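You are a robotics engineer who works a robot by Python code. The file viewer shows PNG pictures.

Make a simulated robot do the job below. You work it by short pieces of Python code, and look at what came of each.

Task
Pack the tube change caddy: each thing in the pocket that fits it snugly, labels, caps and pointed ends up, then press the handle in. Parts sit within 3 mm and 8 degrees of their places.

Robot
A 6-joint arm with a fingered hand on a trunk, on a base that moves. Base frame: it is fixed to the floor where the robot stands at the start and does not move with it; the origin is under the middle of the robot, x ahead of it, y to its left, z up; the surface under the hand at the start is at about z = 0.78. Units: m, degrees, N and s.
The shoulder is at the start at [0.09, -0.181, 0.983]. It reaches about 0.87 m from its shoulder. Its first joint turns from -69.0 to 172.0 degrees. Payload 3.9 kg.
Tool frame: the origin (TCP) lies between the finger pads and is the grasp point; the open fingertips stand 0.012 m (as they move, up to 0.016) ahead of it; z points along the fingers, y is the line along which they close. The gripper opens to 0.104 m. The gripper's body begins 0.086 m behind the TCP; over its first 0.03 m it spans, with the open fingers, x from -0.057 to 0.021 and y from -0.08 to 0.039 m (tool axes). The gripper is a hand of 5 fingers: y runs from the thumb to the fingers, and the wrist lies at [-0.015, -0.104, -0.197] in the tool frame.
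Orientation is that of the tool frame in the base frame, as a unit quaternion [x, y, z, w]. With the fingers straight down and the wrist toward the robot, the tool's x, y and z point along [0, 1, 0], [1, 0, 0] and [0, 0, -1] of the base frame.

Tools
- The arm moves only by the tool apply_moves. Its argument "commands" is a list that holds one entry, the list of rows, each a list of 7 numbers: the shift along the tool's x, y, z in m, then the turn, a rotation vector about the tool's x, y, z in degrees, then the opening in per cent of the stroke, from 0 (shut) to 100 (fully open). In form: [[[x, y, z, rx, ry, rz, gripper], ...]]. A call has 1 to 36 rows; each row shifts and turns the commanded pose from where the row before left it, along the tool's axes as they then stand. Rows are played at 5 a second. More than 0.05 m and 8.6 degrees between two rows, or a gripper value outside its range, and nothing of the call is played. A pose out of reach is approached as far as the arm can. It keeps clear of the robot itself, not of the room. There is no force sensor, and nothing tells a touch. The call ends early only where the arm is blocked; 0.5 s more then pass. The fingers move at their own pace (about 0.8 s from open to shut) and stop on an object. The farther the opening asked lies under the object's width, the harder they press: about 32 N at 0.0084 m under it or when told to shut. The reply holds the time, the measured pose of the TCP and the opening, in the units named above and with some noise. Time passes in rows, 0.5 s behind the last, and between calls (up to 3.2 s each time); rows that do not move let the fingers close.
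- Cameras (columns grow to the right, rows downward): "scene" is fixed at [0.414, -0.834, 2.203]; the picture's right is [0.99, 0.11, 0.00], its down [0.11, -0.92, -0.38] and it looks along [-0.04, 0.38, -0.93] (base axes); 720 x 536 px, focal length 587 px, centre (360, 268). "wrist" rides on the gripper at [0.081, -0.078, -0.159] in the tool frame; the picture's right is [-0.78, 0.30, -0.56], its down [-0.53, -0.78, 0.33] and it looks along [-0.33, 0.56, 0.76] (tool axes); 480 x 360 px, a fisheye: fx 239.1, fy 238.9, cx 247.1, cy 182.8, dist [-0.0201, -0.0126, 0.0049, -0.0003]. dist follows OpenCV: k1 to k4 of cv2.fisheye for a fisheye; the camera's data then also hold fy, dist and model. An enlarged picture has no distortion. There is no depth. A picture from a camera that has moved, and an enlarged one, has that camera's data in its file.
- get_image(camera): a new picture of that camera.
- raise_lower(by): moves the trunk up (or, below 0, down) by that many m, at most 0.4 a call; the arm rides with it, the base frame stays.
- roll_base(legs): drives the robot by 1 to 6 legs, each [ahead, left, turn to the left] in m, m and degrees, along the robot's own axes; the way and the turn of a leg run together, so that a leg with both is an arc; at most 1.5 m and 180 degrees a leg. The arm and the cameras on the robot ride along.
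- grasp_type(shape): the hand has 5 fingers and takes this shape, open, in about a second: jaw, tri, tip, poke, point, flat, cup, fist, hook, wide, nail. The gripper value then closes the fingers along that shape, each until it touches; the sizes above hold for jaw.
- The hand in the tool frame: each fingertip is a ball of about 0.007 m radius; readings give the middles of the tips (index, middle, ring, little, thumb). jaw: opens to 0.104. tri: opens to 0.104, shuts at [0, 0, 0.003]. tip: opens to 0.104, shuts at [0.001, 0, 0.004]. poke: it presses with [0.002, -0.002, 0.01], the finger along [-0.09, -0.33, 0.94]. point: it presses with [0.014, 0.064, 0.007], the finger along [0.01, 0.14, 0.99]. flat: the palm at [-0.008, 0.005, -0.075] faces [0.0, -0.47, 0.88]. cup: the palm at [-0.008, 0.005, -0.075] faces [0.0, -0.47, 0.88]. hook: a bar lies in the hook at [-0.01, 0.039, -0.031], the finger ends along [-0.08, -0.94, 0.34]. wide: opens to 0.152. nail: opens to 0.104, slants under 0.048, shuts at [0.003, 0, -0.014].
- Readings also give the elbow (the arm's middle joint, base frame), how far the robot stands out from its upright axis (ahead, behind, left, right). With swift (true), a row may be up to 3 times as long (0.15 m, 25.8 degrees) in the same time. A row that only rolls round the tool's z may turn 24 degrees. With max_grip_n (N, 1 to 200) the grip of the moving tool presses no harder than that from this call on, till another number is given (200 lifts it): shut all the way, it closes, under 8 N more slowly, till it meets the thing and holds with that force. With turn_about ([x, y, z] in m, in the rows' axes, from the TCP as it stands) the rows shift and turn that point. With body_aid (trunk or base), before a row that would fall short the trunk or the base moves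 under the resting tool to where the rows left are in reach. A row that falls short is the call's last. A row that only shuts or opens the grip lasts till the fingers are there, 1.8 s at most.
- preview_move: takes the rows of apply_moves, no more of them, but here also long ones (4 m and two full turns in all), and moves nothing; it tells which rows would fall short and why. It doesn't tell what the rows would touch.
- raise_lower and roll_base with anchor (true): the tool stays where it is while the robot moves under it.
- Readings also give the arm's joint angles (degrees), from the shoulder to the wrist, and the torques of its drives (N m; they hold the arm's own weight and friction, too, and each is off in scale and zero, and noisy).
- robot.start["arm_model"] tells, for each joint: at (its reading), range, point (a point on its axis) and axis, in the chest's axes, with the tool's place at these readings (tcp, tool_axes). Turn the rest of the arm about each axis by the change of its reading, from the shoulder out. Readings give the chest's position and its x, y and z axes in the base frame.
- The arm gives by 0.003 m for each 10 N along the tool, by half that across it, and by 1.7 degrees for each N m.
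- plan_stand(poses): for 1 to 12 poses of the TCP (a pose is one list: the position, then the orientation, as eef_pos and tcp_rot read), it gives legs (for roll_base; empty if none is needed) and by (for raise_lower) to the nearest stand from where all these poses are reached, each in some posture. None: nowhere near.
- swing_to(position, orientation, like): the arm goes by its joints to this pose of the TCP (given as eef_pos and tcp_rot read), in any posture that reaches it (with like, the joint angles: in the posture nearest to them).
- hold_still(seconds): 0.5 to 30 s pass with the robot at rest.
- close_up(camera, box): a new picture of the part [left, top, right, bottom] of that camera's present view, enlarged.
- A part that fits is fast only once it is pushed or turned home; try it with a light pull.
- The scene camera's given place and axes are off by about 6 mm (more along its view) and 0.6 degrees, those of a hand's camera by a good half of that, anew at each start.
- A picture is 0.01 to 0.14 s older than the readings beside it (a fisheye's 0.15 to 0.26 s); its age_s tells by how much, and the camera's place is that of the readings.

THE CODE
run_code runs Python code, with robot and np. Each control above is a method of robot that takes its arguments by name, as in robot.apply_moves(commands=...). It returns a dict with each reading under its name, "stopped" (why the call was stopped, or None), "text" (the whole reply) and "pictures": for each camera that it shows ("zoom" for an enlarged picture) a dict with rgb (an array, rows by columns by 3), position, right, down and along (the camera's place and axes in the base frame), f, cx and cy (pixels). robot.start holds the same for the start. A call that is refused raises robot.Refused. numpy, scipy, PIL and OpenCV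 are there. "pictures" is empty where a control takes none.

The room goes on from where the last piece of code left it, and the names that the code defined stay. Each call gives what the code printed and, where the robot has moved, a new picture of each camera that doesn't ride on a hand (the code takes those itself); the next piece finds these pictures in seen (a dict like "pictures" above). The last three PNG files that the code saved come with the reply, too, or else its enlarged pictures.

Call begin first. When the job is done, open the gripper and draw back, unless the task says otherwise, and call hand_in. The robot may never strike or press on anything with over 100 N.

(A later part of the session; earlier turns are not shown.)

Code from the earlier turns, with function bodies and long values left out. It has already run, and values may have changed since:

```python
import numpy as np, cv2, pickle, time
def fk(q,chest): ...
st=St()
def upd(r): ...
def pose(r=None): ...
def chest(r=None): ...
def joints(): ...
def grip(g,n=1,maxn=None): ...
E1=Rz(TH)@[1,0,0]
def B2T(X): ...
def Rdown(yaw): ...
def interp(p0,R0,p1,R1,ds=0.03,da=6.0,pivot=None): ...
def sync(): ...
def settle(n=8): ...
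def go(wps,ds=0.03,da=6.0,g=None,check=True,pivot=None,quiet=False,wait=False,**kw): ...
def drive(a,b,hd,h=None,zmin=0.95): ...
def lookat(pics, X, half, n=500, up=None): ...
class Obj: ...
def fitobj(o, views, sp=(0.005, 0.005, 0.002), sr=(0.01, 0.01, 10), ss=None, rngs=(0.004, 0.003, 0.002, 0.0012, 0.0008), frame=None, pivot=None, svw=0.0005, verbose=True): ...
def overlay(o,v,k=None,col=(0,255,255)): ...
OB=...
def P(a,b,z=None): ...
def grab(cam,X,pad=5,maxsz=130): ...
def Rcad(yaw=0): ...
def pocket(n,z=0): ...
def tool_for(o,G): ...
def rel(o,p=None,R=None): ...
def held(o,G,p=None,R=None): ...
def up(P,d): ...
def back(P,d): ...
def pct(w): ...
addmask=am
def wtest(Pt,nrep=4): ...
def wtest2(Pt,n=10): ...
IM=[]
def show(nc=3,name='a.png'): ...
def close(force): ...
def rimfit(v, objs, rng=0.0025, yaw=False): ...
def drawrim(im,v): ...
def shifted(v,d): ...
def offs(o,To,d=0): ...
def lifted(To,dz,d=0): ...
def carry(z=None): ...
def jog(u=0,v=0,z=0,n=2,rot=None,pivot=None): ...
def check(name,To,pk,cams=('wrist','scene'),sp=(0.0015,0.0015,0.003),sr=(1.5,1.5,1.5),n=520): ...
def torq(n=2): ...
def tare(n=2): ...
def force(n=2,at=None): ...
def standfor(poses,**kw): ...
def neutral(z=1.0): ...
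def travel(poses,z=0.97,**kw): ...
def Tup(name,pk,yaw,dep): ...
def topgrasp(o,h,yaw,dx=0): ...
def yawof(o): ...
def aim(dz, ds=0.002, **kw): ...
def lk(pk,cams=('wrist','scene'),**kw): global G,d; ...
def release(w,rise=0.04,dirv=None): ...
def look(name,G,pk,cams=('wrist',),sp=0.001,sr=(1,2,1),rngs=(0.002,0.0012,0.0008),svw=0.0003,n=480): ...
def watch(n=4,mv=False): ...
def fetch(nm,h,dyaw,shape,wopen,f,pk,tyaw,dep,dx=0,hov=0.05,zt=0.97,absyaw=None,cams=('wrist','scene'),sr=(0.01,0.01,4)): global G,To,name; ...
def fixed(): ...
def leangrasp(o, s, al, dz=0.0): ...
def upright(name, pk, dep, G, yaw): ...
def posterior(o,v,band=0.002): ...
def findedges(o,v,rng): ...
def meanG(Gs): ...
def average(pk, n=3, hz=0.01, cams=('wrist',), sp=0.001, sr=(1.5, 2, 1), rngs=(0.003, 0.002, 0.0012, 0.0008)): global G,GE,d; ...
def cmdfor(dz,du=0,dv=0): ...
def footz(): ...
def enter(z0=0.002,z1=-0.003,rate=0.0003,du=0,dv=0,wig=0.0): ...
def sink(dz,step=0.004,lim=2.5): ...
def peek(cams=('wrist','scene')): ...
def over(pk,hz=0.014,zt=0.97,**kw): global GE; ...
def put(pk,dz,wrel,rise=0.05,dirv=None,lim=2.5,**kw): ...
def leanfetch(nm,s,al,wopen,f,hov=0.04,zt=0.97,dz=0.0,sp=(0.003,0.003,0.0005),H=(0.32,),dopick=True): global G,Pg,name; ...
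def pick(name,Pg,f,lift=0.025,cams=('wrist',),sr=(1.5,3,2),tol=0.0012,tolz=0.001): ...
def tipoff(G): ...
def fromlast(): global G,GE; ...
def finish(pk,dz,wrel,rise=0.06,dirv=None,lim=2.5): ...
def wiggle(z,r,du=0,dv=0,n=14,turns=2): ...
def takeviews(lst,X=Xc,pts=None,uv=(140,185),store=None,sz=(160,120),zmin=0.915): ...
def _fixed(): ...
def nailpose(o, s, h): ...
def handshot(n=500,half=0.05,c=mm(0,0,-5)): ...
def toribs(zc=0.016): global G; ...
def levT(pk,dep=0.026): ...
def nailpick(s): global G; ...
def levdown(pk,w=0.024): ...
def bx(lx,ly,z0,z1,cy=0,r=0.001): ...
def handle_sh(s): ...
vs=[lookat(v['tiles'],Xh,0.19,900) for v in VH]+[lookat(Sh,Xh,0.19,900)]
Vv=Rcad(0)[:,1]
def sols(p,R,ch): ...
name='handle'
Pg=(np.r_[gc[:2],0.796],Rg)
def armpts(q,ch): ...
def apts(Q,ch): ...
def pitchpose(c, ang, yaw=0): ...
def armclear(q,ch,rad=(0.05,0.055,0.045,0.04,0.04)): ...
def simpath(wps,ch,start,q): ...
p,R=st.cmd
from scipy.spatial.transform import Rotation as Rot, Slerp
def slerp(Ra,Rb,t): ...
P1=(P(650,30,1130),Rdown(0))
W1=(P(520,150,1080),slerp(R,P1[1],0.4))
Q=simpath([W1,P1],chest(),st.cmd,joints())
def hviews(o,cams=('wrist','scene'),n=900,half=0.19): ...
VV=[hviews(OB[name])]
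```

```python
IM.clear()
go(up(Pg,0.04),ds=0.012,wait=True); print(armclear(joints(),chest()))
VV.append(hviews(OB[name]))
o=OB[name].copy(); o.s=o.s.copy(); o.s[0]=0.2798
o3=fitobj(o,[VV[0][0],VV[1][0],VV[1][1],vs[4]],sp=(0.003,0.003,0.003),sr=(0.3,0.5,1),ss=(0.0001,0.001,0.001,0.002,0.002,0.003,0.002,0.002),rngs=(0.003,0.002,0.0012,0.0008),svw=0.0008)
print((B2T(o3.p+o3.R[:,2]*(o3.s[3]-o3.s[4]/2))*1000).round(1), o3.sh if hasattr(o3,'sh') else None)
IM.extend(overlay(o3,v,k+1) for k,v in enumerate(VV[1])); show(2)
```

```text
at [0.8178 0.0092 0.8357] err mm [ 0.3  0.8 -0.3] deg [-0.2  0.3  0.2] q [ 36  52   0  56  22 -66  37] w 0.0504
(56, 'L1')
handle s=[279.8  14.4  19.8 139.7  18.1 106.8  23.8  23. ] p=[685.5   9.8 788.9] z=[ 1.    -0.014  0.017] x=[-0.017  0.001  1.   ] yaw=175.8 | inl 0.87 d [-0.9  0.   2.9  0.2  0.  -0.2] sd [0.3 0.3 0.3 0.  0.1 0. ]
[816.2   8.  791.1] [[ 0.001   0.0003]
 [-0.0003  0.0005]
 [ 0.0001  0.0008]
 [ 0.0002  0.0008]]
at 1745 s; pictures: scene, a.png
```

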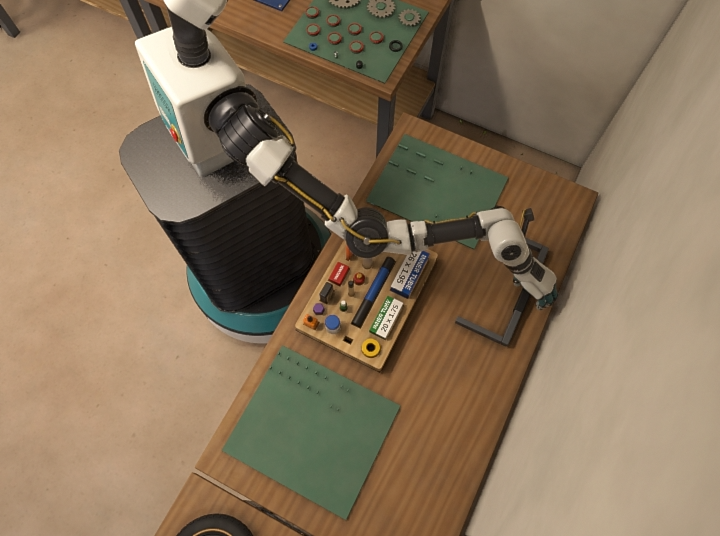

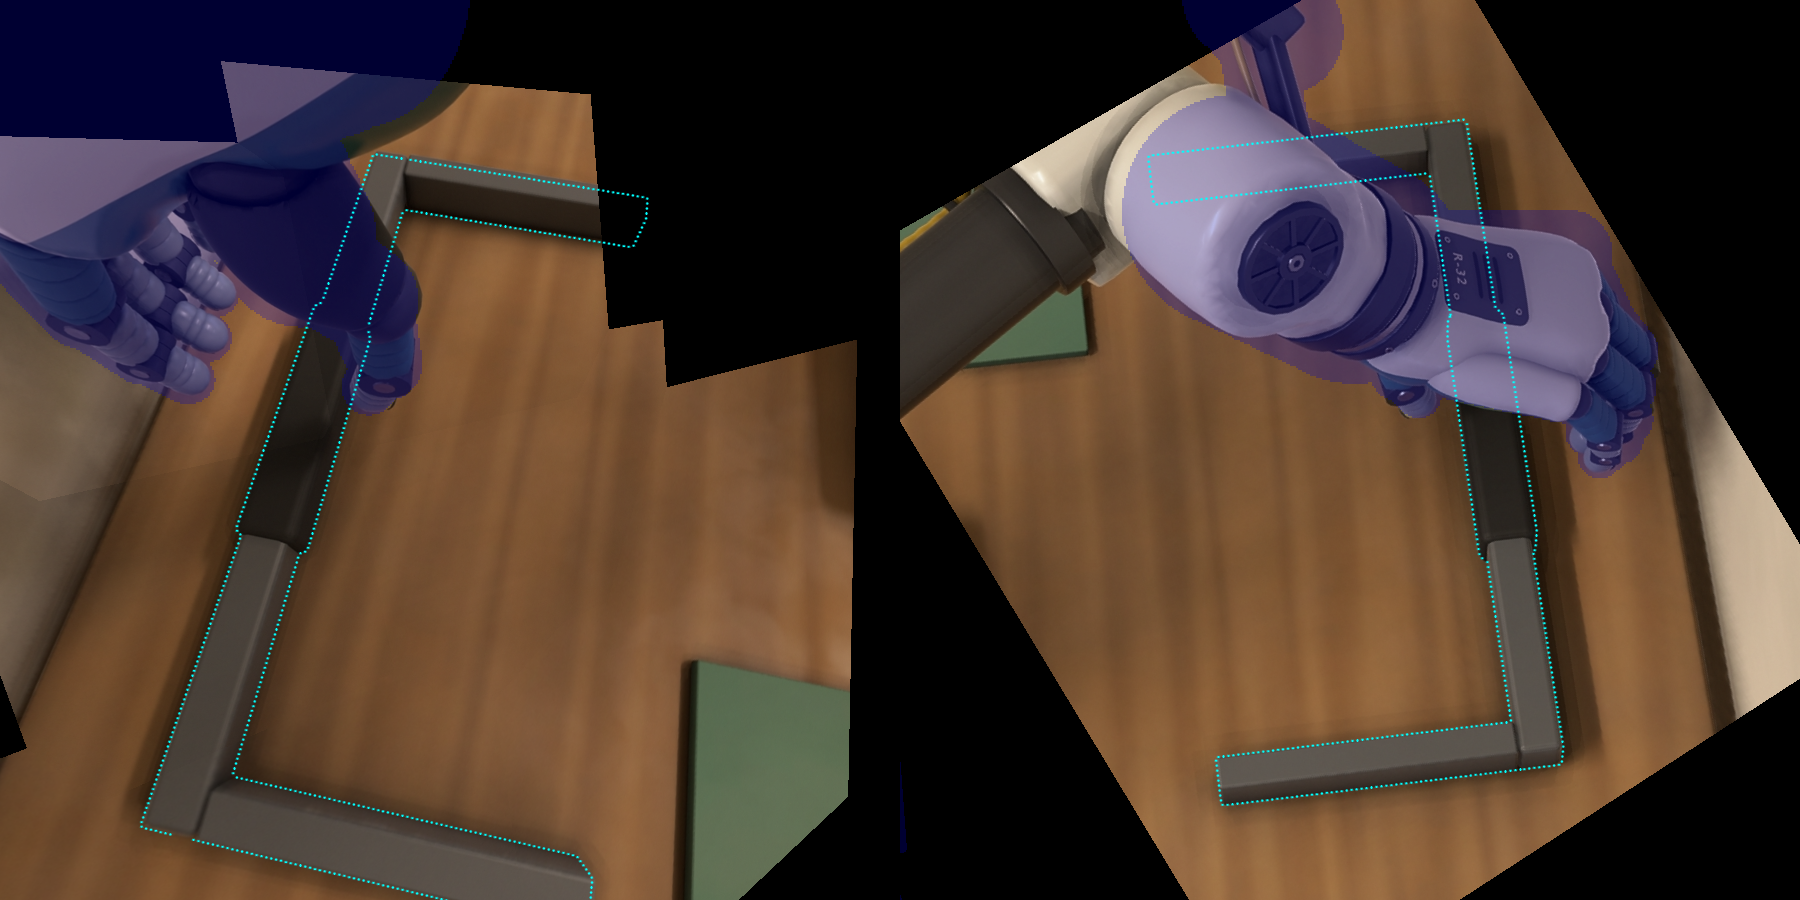

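```python
IM.clear()
OB[name]=o3; HSZ=o3.s.copy(); zb=HSZ[3]-HSZ[4]/2; gc=o3.p+o3.R[:,2]*zb
Rg=Rdown(-0.8); Pg=(np.r_[gc[:2],0.7948]+Rg[:,0]*0.003,Rg)
go(up(Pg,0.014),ds=0.008,wait=True); tare()
for h in (0.008,0.004,0.002,0.0):
    go(up(Pg,h),ds=0.002,check=False,wait=True,quiet=True); F=force(); print(h,F,(B2T(pose()[0]-st.cmd[0])*1000).round(1))
    if F[2]>2: break
print(armclear(joints(),chest()),np.array(st.last['fingertips']).round(4).tolist())
handshot(); v=lookat(grab('scene',np.array([gc+d_ for d_ in np.r_[np.eye(3),-np.eye(3)]*0.06])),gc,0.07,500); IM.append(v['rgb']); show(2)
```

```text
at [0.816  0.0102 0.8089] err mm [-0.2 -0.8  0.1] deg [-0.  -0.2 -0.1] q [ 34  50   0  53  20 -62  38] w 0.0504
0.008 [ 0.   0.  -0.2] [ 0.  -0.6 -0.9]
0.004 [ 0.1 -0.1 -0.2] [ 0.9 -0.4  1. ]
0.002 [ 0.1 -0.1 -0.2] [-1.   1.   1.5]
0.0 [ 0.2 -0.1 -0.2] [ 0.4 -1.   1.6]
(42, 'L1') [[0.0073, 0.0318, 0.0039], [-0.0105, 0.032, 0.0045], [-0.0272, 0.0332, 0.0], [-0.0435, 0.0348, -0.0122], [-0.0002, -0.0329, 0.0026]]
at 1754 s; pictures: scene, a.png
```

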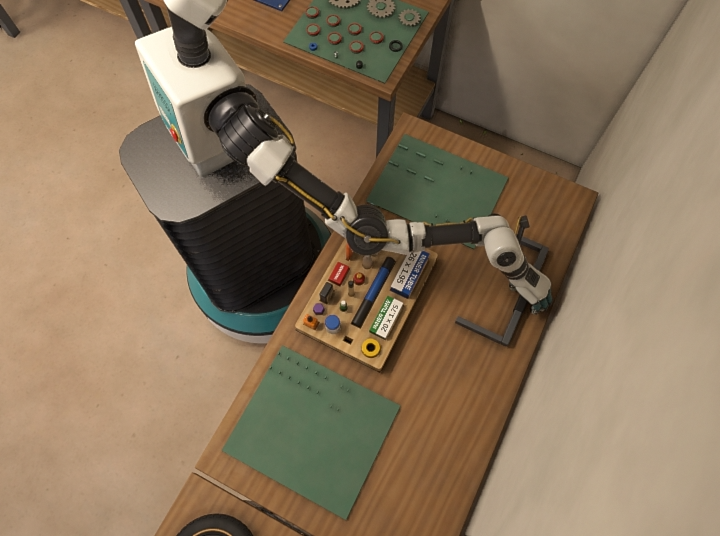

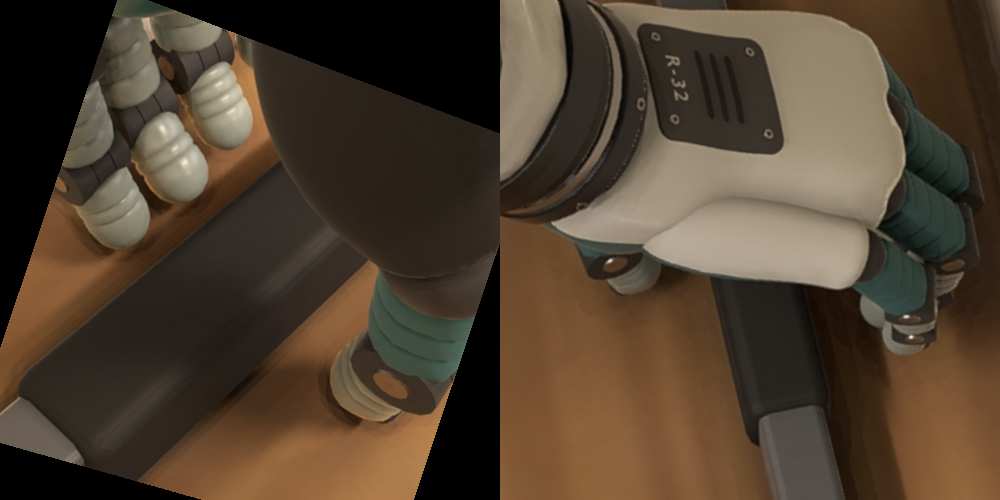

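```python
IM.clear()
go(up(Pg,-0.0012),ds=0.001,check=False,wait=True,quiet=True); print(force(),(B2T(pose()[0])*1000).round(1))
G=rel(OB[name]); close(25); print(force(),np.array(st.last['fingertips']).round(4).tolist())
go(up(st.cmd,0.025),ds=0.004,wait=True); print(force(),st.last['gripper_width'])
def hfit(G,cams=('wrist','scene'),sp=0.002,sr=(3,2,2),rngs=(0.005,0.003,0.002,0.0012,0.0008),ss=None,svw=0.0006):
    settle(); p,R=pose(); o=held(OB[name],G); vv=hviews(o,cams)
    o=fitobj(o,vv,sp=np.broadcast_to(sp,3),sr=sr,ss=ss,rngs=rngs,frame=R,pivot=p,svw=svw); OB[name]=o
    IM.extend(overlay(o,v,k) for k,v in enumerate(vv)); return rel(o,p,R)
G=hfit(G); print(G[0]*1000,G[1].round(3)); show(2)
```

```text
[ 0.  -0.1 -0.1] [817.6   9.7 795.6]
  closed w 0.0152 tips [[0.0042, 0.0148, 0.0043], [-0.0109, 0.014, 0.0038], [0.0012, -0.017, 0.0028]]
[ 0.2  0.1 -0.4] [[0.0048, 0.0155, 0.0038], [-0.0109, 0.014, 0.0038], [-0.0273, 0.0127, -0.0002], [-0.0427, 0.0115, -0.0123], [0.0012, -0.017, 0.0028]]
at [0.8167 0.0112 0.8178] err mm [ 0.5  0.2 -0.8] deg [-0.1 -0.2 -0.1] q [ 35  51   0  54  21 -64  38] w 0.015
[-0.   0.2 -1.7] 0.015
handle s=[279.8  14.4  19.8 139.7  18.1 106.8  23.8  23. ] p=[684.6  23.6 814.6] z=[ 0.994 -0.106  0.005] x=[-0.006 -0.003  1.   ] yaw=-147.7 | inl 0.71 d [-0.6 -0.5 -2.1  0.8  0.4  5.3] sd [0.3 0.3 0.4 0.2 0.1 0. ]
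[  2.4253  -2.4099 132.5841] [[-0.004 -0.001 -1.   ]
 [-0.996 -0.09   0.004]
 [-0.09   0.996 -0.001]]
at 1763 s; pictures: scene, a.png
```

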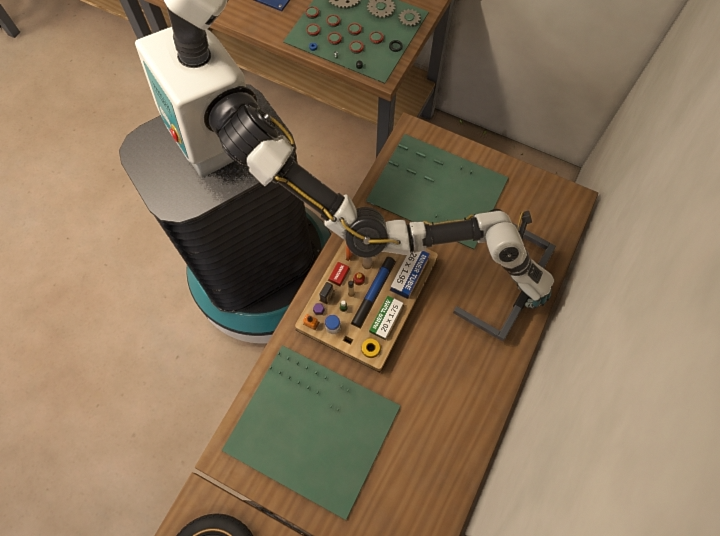

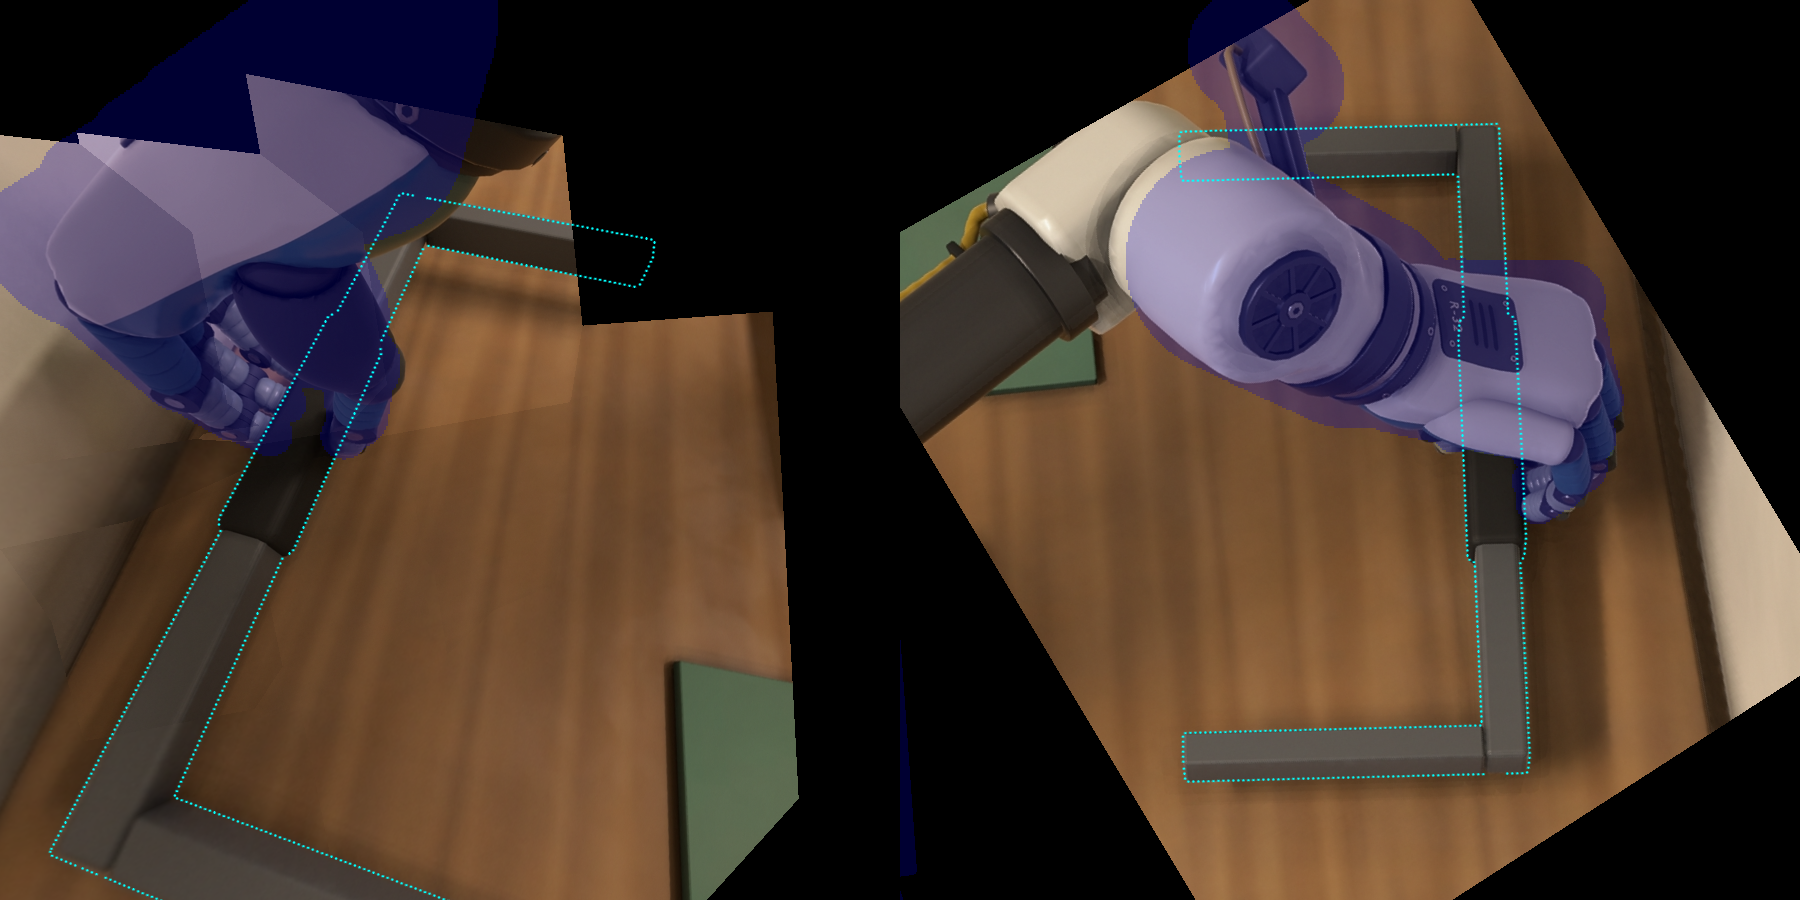

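```python
IM.clear()
def hpts(o):
    sp,H=o.s[0],o.s[3]-o.s[4]/2
    L=[np.array([0,sy*sp/2,t]) for sy in(-1,1) for t in np.linspace(0.008,H,10)]+[np.array([0,t,H]) for t in np.linspace(-sp/2,sp/2,20)]
    return o.p+np.array(L)@o.R.T
def hclear(q,ch,G):
    p,R=fk(q,ch)[:2]; o=OB['handle']; oo=Obj(o.kind,o.s,p-R@G[1].T@G[0],R@G[1].T); Hp=hpts(oo)
    X=apts(q,ch)[0]; pts=np.array([a_+t*(b_-a_) for a_,b_ in ((X[1],X[2]),(X[2],X[3]),(X[3],X[4]),(X[4],X[5])) for t in np.linspace(0,1,8)])
    best=(np.linalg.norm(pts[:,None]-Hp[None],axis=2).min()-0.067,'arm')
    for k,x in OB.items():
        if k=='handle': continue
        dd=np.linalg.norm(Hp[:,None]-np.vstack(x.parts())[None],axis=2).min()-0.012
        if dd<best[0]: best=(dd,k)
    return round(best[0]*1000),best[1],round(Hp[:,2].min()*1000-8)
print(hclear(joints(),chest(),G), np.abs(held(OB[name],G).p-OB[name].p).max())
p,R=st.cmd
wps=[(np.r_[p[:2],0.90],R),(P(760,30,965),R)]
Q=simpath(wps,chest(),st.cmd,joints()); print(min(hclear(q,chest(),G) for q in Q))
go(wps,ds=0.015,wait=True); print(st.last['gripper_width'])
drive(-0.10,-0.02,60,zmin=0.95)
drive(-0.10,-0.02,60,h=0.24,zmin=0.95)
drive(-0.25,0.06,60,zmin=0.95); print(st.last['gripper_width'],joints().round(0),hclear(joints(),chest(),G))
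G=hfit(G); print(G[0]*1000,G[1].round(3)); show(2)
```

```text
(113, 'big', 811) 0.00010000000000010001
min clear (57, 'L1') min margin 27.9 max step 9.3 end [ 29.  64.  84.  33. -87.  50.] err 0.0
(83, 'arm', 954)
at [0.7584 0.0315 0.9655] err mm [-1.6  1.5  0.5] deg [-0.1 -0.2 -0.1] q [ 27  66   0  86  33 -88  52] w 0.0136
0.0136
base [-0.1   -0.017 59.8  ] trunk 0.159 tcp [0.708  0.0302 0.9646]
base [-0.1   -0.017 59.8  ] trunk 0.24 tcp [0.7091 0.0313 1.0458]
base [-0.25   0.055 59.9  ] trunk 0.239 tcp [0.5593 0.1085 1.0471]
0.0127 [ 32.  58.   0.  80.  26. -90.  45.] (78, 'arm', 1039)
handle s=[279.8  14.4  19.8 139.7  18.1 106.8  23.8  23. ] p=[ 427.1  116.8 1037.8] z=[ 0.997 -0.072  0.026] x=[-0.028 -0.034  0.999] yaw=-129.6 | inl 0.66 d [ 1.1 -0.   3.4 -1.9  1.6 -2. ] sd [0.3 0.3 0.4 0.2 0.1 0. ]
[  5.8741  -1.4689 132.7932] [[-0.033 -0.034 -0.999]
 [-0.998 -0.055  0.035]
 [-0.056  0.998 -0.032]]
at 1777 s; pictures: scene, a.png
```

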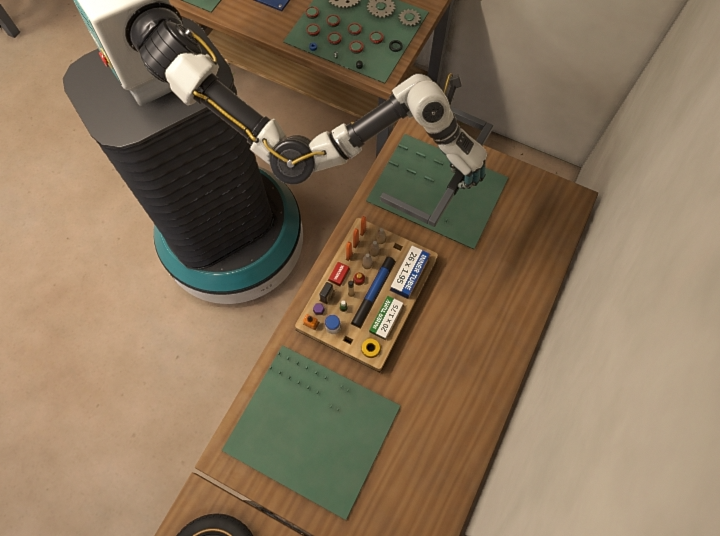

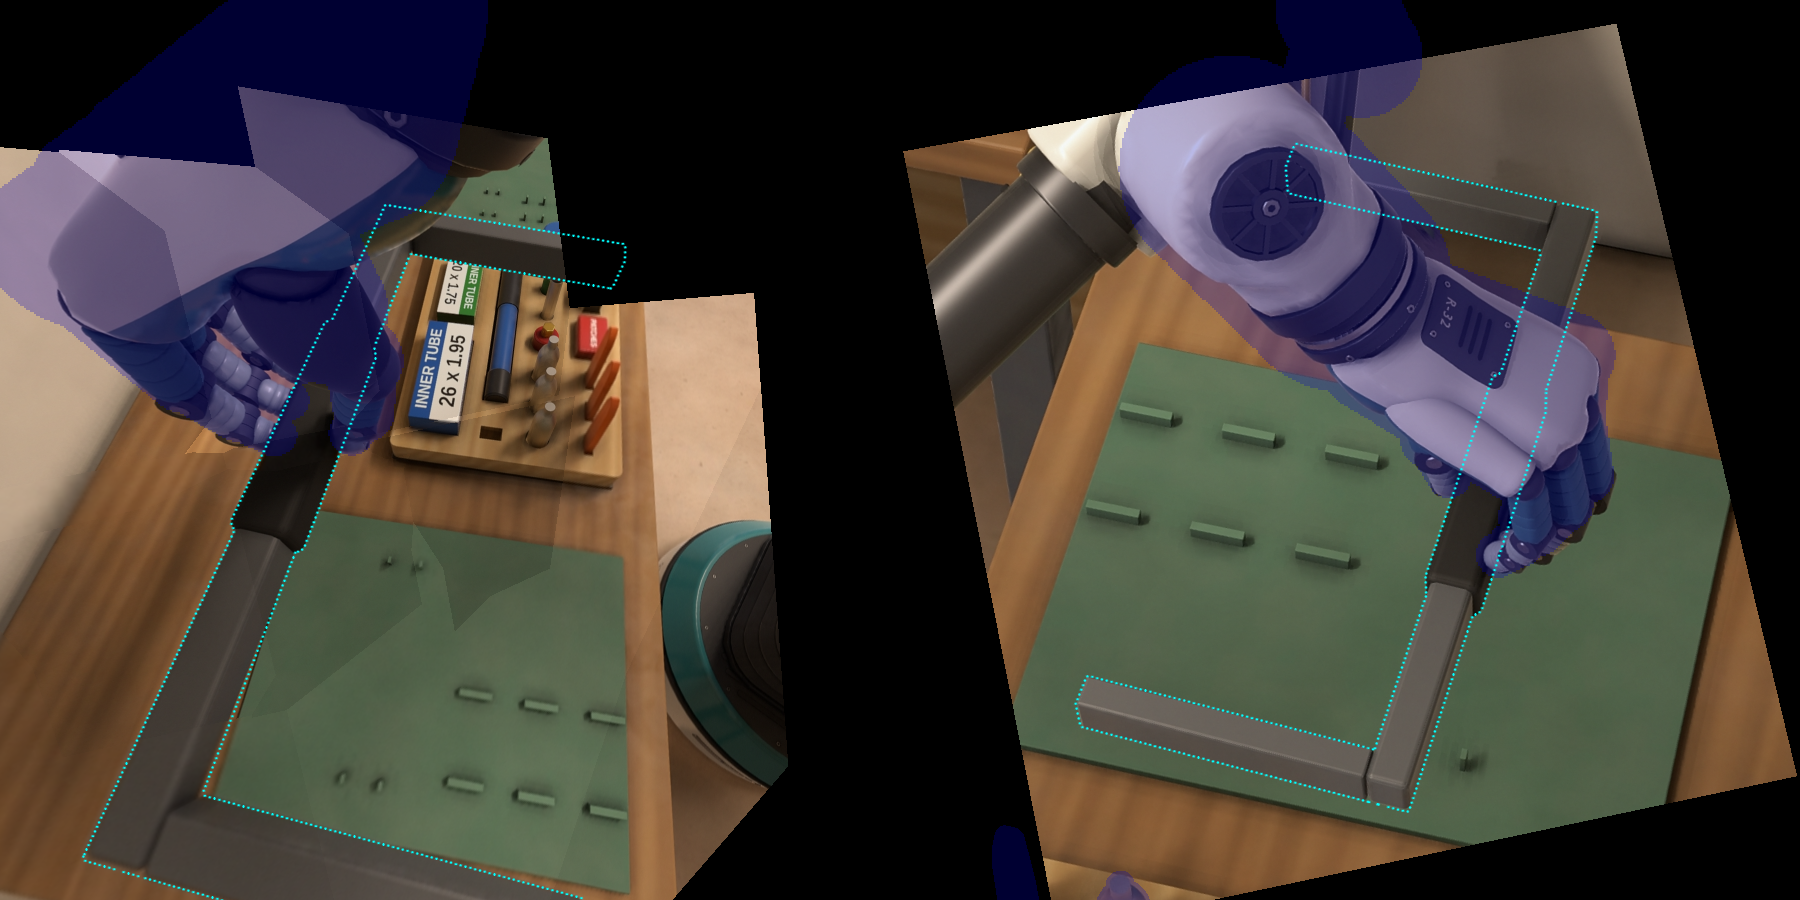

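```python
IM.clear()
print((np.array(st.last['fingertips'])*1000).round(1).tolist(),st.last['gripper_width'])
grip(0,1,15); settle()
print((np.array(st.last['fingertips'])*1000).round(1).tolist(),st.last['gripper_width'])
G=hfit(G,cams=('wrist',),sp=0.0015,sr=(2,2,2),rngs=(0.003,0.002,0.0012,0.0008)); print(G[0]*1000,G[1].round(3)); handshot(); show(2)
```

```text
[[6.9, 13.9, 4.4], [-11.2, 13.8, 4.1], [-27.8, 13.3, -0.1], [-42.1, 10.9, -13.3], [1.4, -19.3, 3.5]] 0.0127
[[6.0, 14.5, 3.9], [-11.2, 13.8, 4.1], [-26.8, 11.7, -1.2], [-42.5, 12.5, -13.7], [0.9, -19.7, 2.4]] 0.0153
handle s=[279.8  14.4  19.8 139.7  18.1 106.8  23.8  23. ] p=[ 427.8  118.7 1030.9] z=[ 0.994 -0.082  0.074] x=[-0.073  0.014  0.997] yaw=169.1 | inl 0.60 d [ 0.9  0.1  0.5 -2.6 -2.7  0.7] sd [0.1 0.2 0.3 0.3 0.1 0.1]
[  6.3802  -0.6013 132.8351] [[ 0.015 -0.079 -0.997]
 [-0.998 -0.067 -0.009]
 [-0.066  0.995 -0.08 ]]
at 1779 s; pictures: scene, a.png
```

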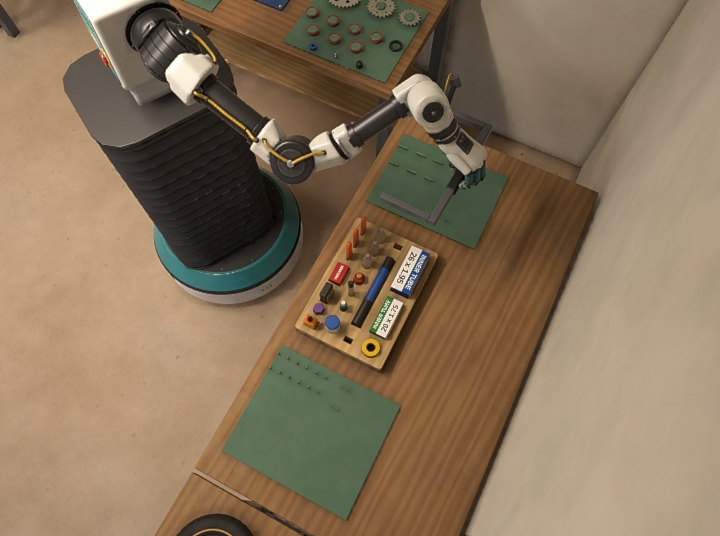

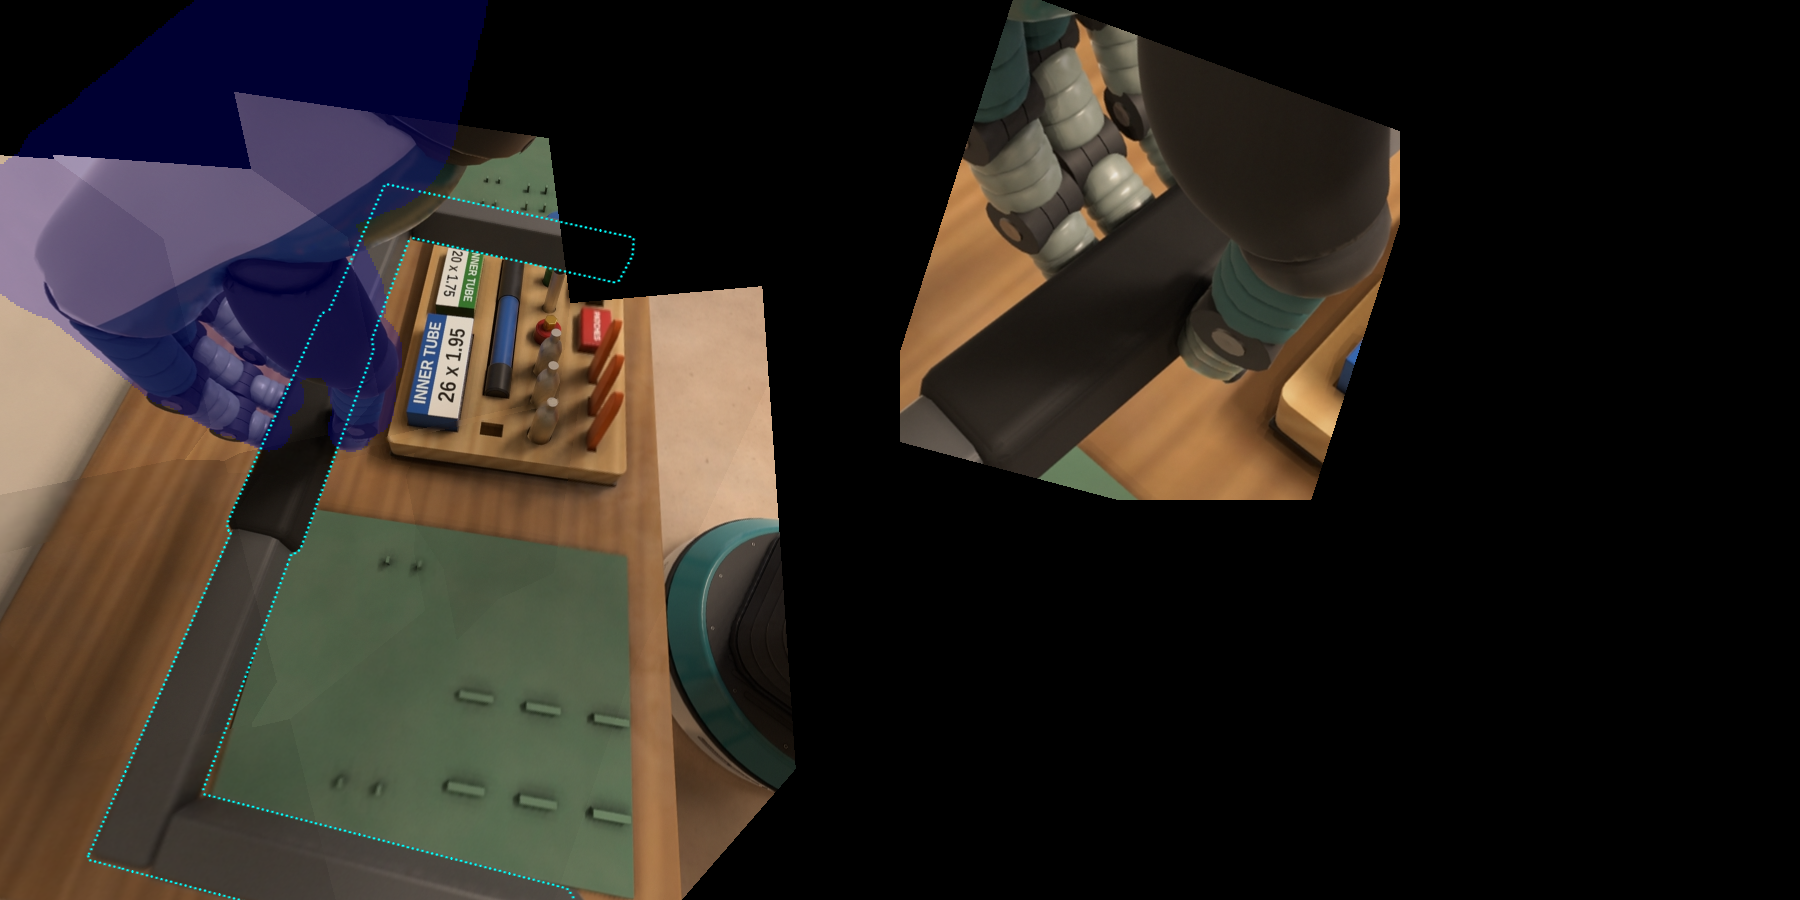

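```python
IM.clear()
Ru=Rcad(180); print(Ru.round(2))
Ts=Obj('handle',HSZ,P(410,197,779.8),Ru)
Pt=tool_for(Ts,G); print((B2T(Pt[0])*1000).round(1),Pt[1].round(2))
p,R=st.cmd
wps=[(P(490,185,1000),slerp(R,Pt[1],0.2)),(P(440,197,980),slerp(R,Pt[1],0.5)),up(Pt,0.05)]
Q=simpath(wps,chest(),st.cmd,joints()); cl=[hclear(q,chest(),G) for q in Q]; print(min(cl),min(c[2] for c in cl))
Q2=simpath([Pt,(Pt[0]-E1*0.05,Pt[1])],chest(),wps[-1],Q[-1])
assert min(cl)[0]>15
go(wps,ds=0.02,da=4,wait=True); print(st.last['gripper_width'],armclear(joints(),chest()))
G=hfit(G,sr=(3,3,3)); print(G[0]*1000,G[1].round(3)); show(2)
```

```text
[[-0.93 -0.36  0.  ]
 [ 0.36 -0.93  0.  ]
 [ 0.    0.    1.  ]]
[403.6 197.7 912.6] [[ 0.34  0.1   0.93]
 [ 0.94  0.03 -0.35]
 [-0.07  0.99 -0.08]]
min clear (85, 'table') min margin 27.3 max step 9.9 end [  -1.   25.   75. -109.  -69.  122.] err 0.0
(62, 'coA', 830) 830
min clear (43, 'table') min margin 40.9 max step 6.0 end [  -4.   18.   72. -117.  -74.  127.] err 0.0
at [0.4032 0.1991 0.964 ] err mm [-0.4  1.4  1.4] deg [ 0.2  0.1 -0.2] q [  -1   25    0   76 -109  -69  122] w 0.0153
0.0153 (89, 'table')
handle s=[279.8  14.4  19.8 139.7  18.1 106.8  23.8  23. ] p=[402.8 197.9 827.1] z=[ 0.025 -0.008  1.   ] x=[-1.    -0.007  0.025] yaw=-179.6 | inl 0.47 d [-1.4 -4.3 -3.1  1.3  1.6  0.1] sd [0.3 0.4 0.2 0.1 0.  0.1]
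[  3.0126  -2.2559 136.8684] [[-0.014 -0.057 -0.998]
 [-0.997 -0.069  0.018]
 [-0.07   0.996 -0.056]]
at 1787 s; pictures: scene, a.png
```

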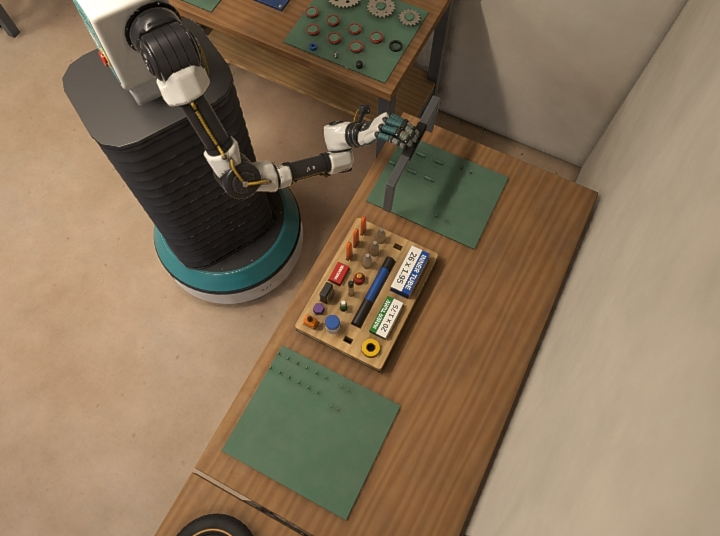

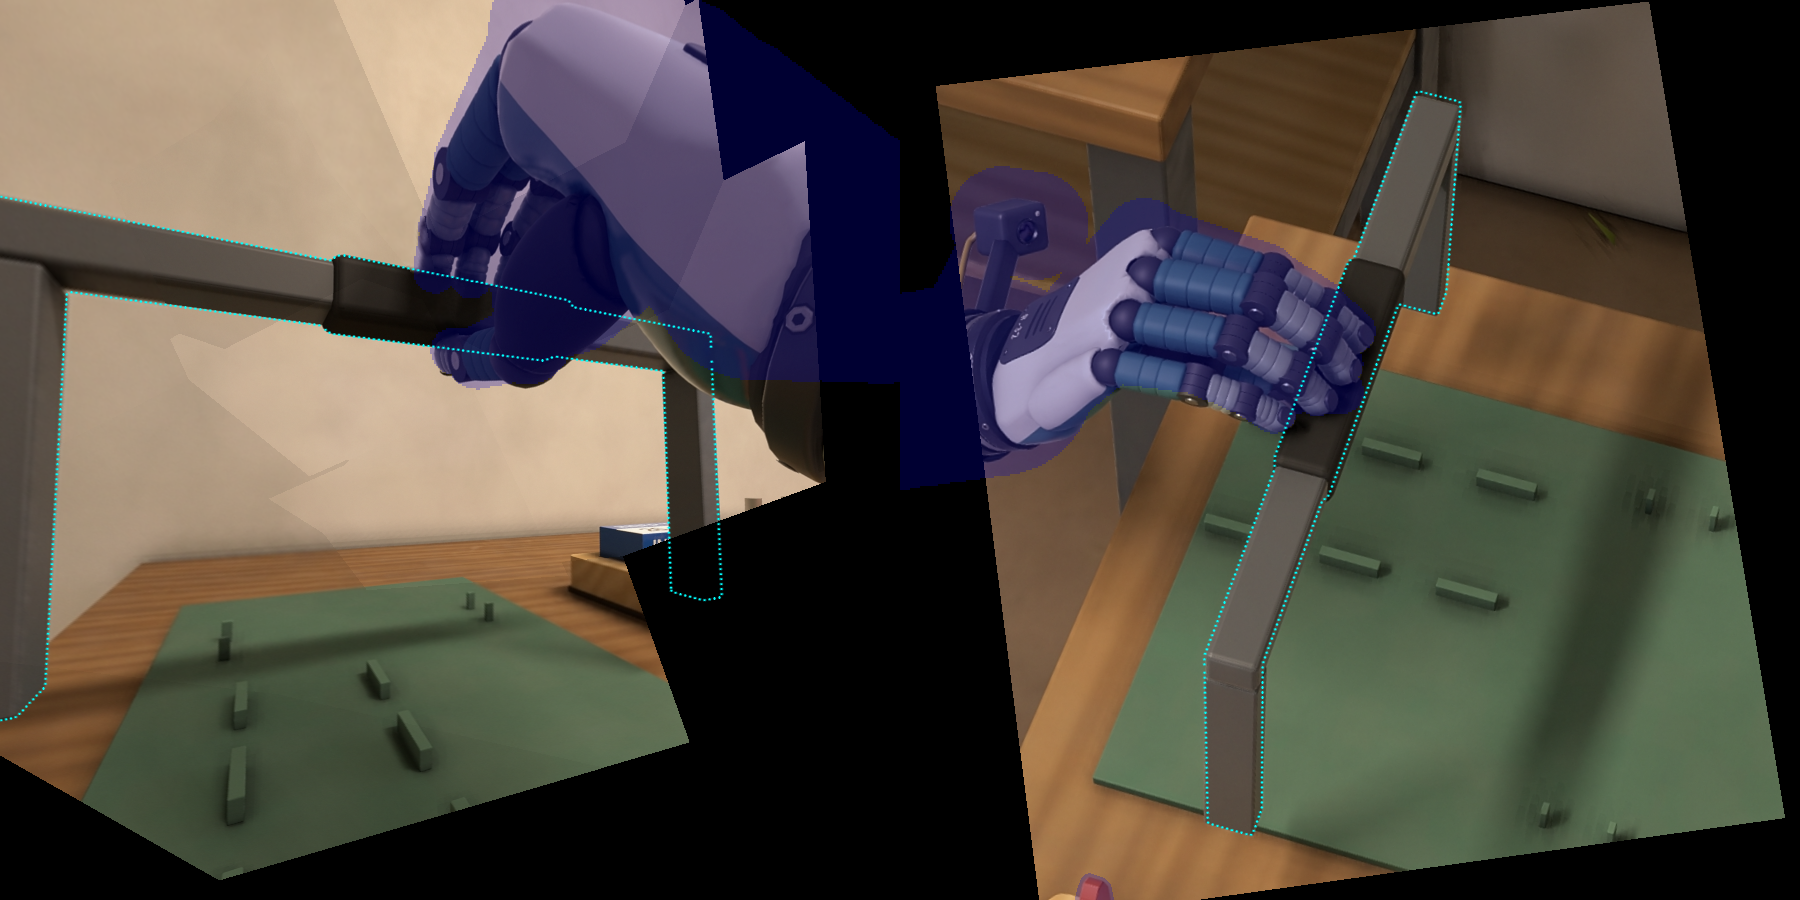

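```python
def hoff(o,T):
    U_,V_=Rcad(0)[:,0],Rcad(0)[:,1]; out=[]
    for sy in (1,-1):
        f=o.p+o.R[:,1]*sy*o.s[0]/2; t=T.p+T.R[:,1]*sy*o.s[0]/2; d_=f-t
        out.append(('L' if (t-T.p)@V_>0 else 'R',(np.array([d_@U_,d_@V_,d_[2]])*1000).round(1).tolist()))
    print('  feet',sorted(out),'lean u',round(np.degrees(np.arcsin(o.R[:,2]@U_)),2),'lean v',round(np.degrees(np.arcsin(o.R[:,2]@V_)),2))
IM.clear()
go(up(tool_for(Ts,G),0.012),ds=0.01,wait=True); print(armclear(joints(),chest()))
settle(); p,R=pose(); o=held(OB[name],G); vv=hviews(o,n=1000,half=0.2)
o=fitobj(o,vv,sp=np.full(3,0.002),sr=(2,2,2),ss=(0.00005,0.001,0.001,0.001,0.001,0.002,0.001,0.001),rngs=(0.004,0.003,0.002,0.0012,0.0008),frame=R,pivot=p,svw=0.0015); hoff(o,Ts); print(o.sh)
for k in (0,1):
    o1=fitobj(o,[vv[k]],sp=np.full(3,0.002),sr=(2,2,2),rngs=(0.002,0.0012,0.0008),frame=R,pivot=p,svw=0.001); hoff(o1,Ts)
IM.extend(cv2.resize(overlay(o,v,k),(900,900),interpolation=cv2.INTER_AREA) for k,v in enumerate(vv)); show(2)
```

```text
at [0.408  0.1987 0.9291] err mm [ 1.  -0.6  0.4] deg [0.1 0.2 0.4] q [   2   23    0   66 -114  -72  128] w 0.0153
(53, 'table')
handle s=[279.8  13.5  21.4 139.   16.7 107.2  22.8  24.9] p=[410.9 196.7 793.5] z=[0.012 0.001 1.   ] x=[-1.     0.01   0.012] yaw=179.5 | inl 0.77 d [ 0.3  1.5  1.5  0.5 -0.  -0.1] sd [0.6 0.5 0.5 0.1 0.  0.1]
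  feet [('L', [0.1, -0.3, 13.6]), ('R', [1.7, -0.3, 13.8])] lean u 0.71 lean v 0.04
[[ 0.0008 -0.0001]
 [-0.0013  0.001 ]]
handle s=[279.8  13.5  21.4 139.   16.7 107.2  22.8  24.9] p=[410.6 196.3 793.5] z=[ 0.01 -0.    1.  ] x=[-1.     0.012  0.01 ] yaw=179.3 | inl 0.68 d [-0.5 -0.1 -0.6 -0.1 -0.2  0. ] sd [0.1 0.2 0.2 0.2 0.1 0. ]
  feet [('L', [0.2, -0.7, 13.7]), ('R', [1.0, -0.7, 13.7])] lean u 0.59 lean v 0.01
handle s=[279.8  13.5  21.4 139.   16.7 107.2  22.8  24.9] p=[409.9 194.8 793.4] z=[0.014 0.008 1.   ] x=[-1.     0.008  0.014] yaw=179.5 | inl 0.92 d [-0.9 -0.2 -0.8  0.1  0.1 -0.4] sd [0.7 1.2 0.2 0.1 0.  0.1]
  feet [('L', [-1.0, -2.2, 12.5]), ('R', [0.9, -2.2, 14.8])] lean u 0.79 lean v 0.46
at 1790 s; pictures: scene, a.png
```

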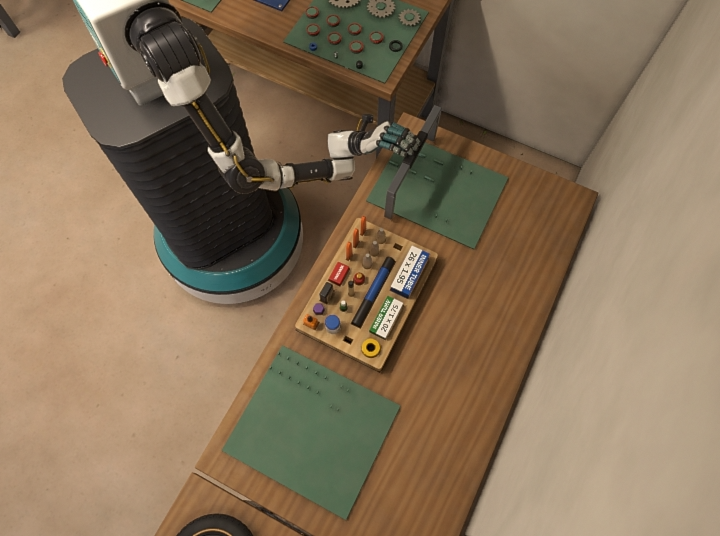

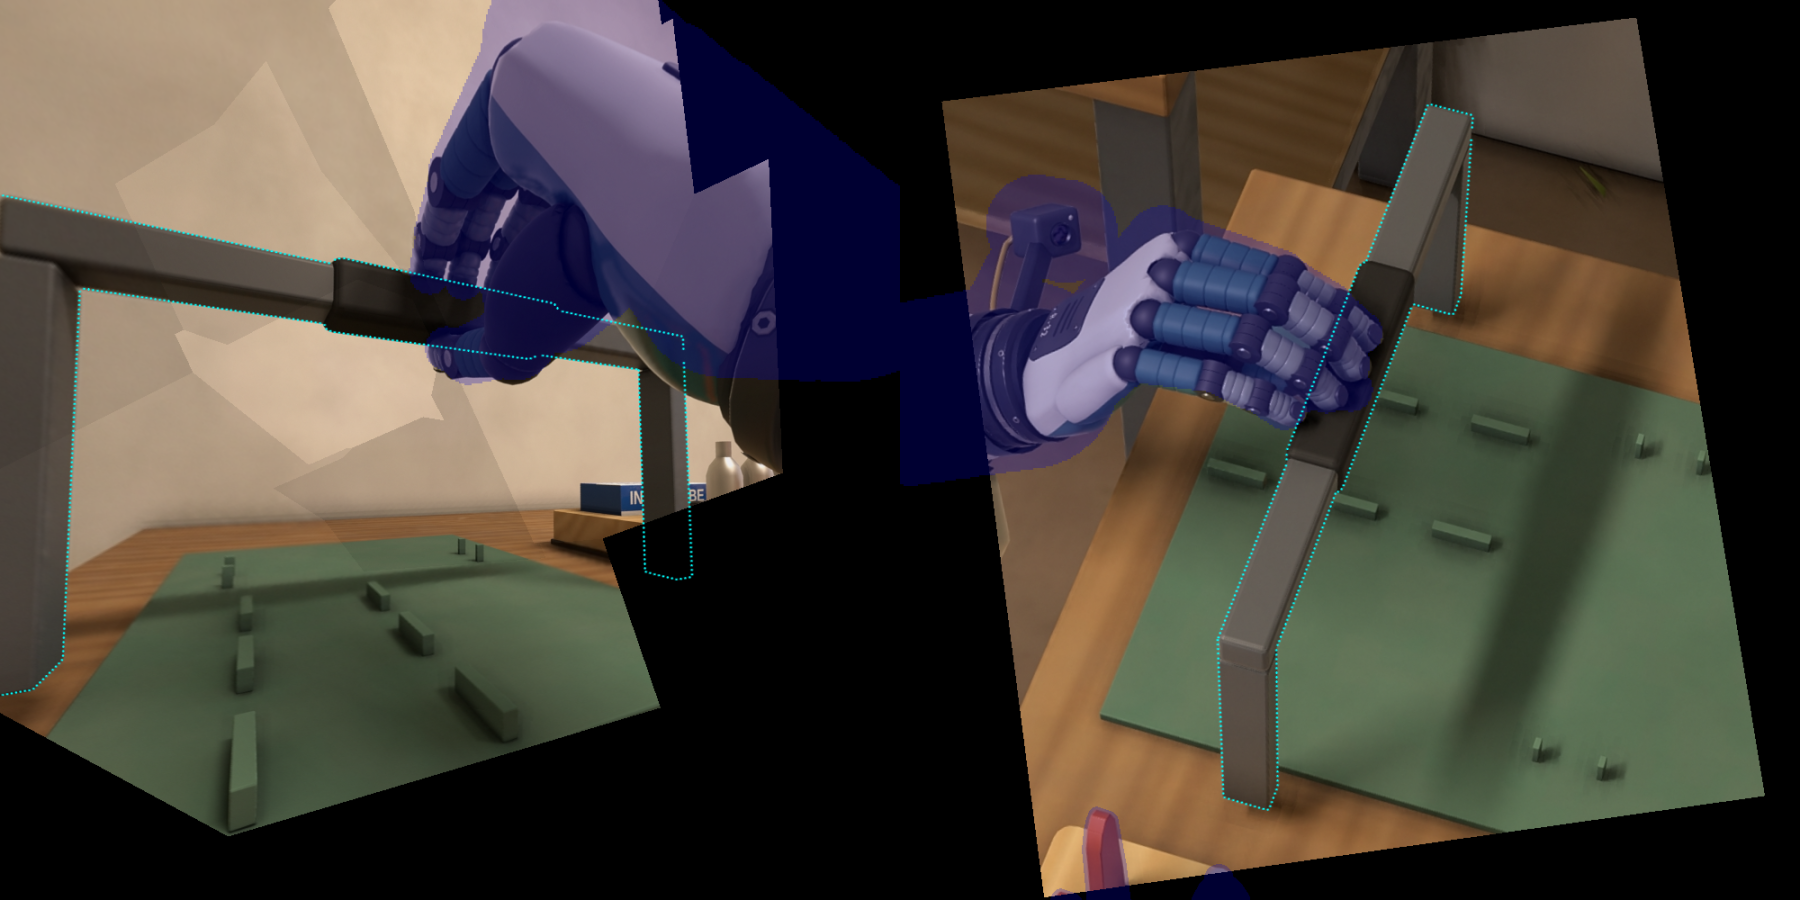

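```python
IM.clear()
OB[name]=o; HSZ=o.s.copy(); Ts=Obj('handle',HSZ,P(410,197,779.8),Ru); G=rel(o,p,R)
Pt=tool_for(Ts,G)
go(up(Pt,0.006),ds=0.003,wait=True); tare()
for h in (0.003,0.0015,0.0,-0.001,-0.002,-0.003):
    go(up(Pt,h),ds=0.001,check=False,wait=True,quiet=True); F=force(); print(h,F,(B2T(pose()[0]-st.cmd[0])*1000).round(1))
    if F[2]>2.0: break
G2=hfit(G,sp=0.001,sr=(1,1,1),rngs=(0.002,0.0012,0.0008),svw=0.0015); hoff(OB[name],Ts)
IM.clear()
for sy in (1,-1):
    f=Ts.p+Ts.R[:,1]*sy*0.14
    IM.append(lookat(grab('scene',np.array([f+d_ for d_ in np.r_[np.eye(3),-np.eye(3)]*0.03])),f,0.035,450)['rgb'])
f=Ts.p+Vv*0.14
IM.append(lookat(grab('wrist',np.array([f+d_ for d_ in np.r_[np.eye(3),-np.eye(3)]*0.03])),f,0.035,450)['rgb'])
show(3)
```

```text
at [0.4062 0.1998 0.9201] err mm [ 0.7  0.8 -1.2] deg [ 0.2  0.3 -0.1] q [   3   22    0   64 -115  -74  130] w 0.0162
0.003 [0.2 0.1 0.2] [ 1.2 -0.   1. ]
0.0015 [0.1 0.1 0.1] [-0.5  0.8  0.7]
0.0 [0.2 0.1 0.2] [-0.7 -0.7 -0.8]
-0.001 [0.2 0.1 0.6] [-0.9  0.5 -0.8]
-0.002 [ 0.5 -0.2  1.2] [-0.9 -0.4  1.9]
-0.003 [ 0.2 -0.6  4.7] [-0.2  1.4  1.6]
handle s=[279.8  13.5  21.4 139.   16.7 107.2  22.8  24.9] p=[409.1 196.6 779.5] z=[ 0.002 -0.002  1.   ] x=[-1.     0.005  0.002] yaw=179.7 | inl 0.78 d [-2.1  0.9 -0.4 -0.1  0.8 -0. ] sd [0.3 0.4 0.2 0.1 0.  0.1]
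  feet [('L', [-2.4, -0.4, -0.0]), ('R', [0.6, -0.4, -0.5])] lean u 0.12 lean v -0.09
at 1805 s; pictures: scene, a.png
```

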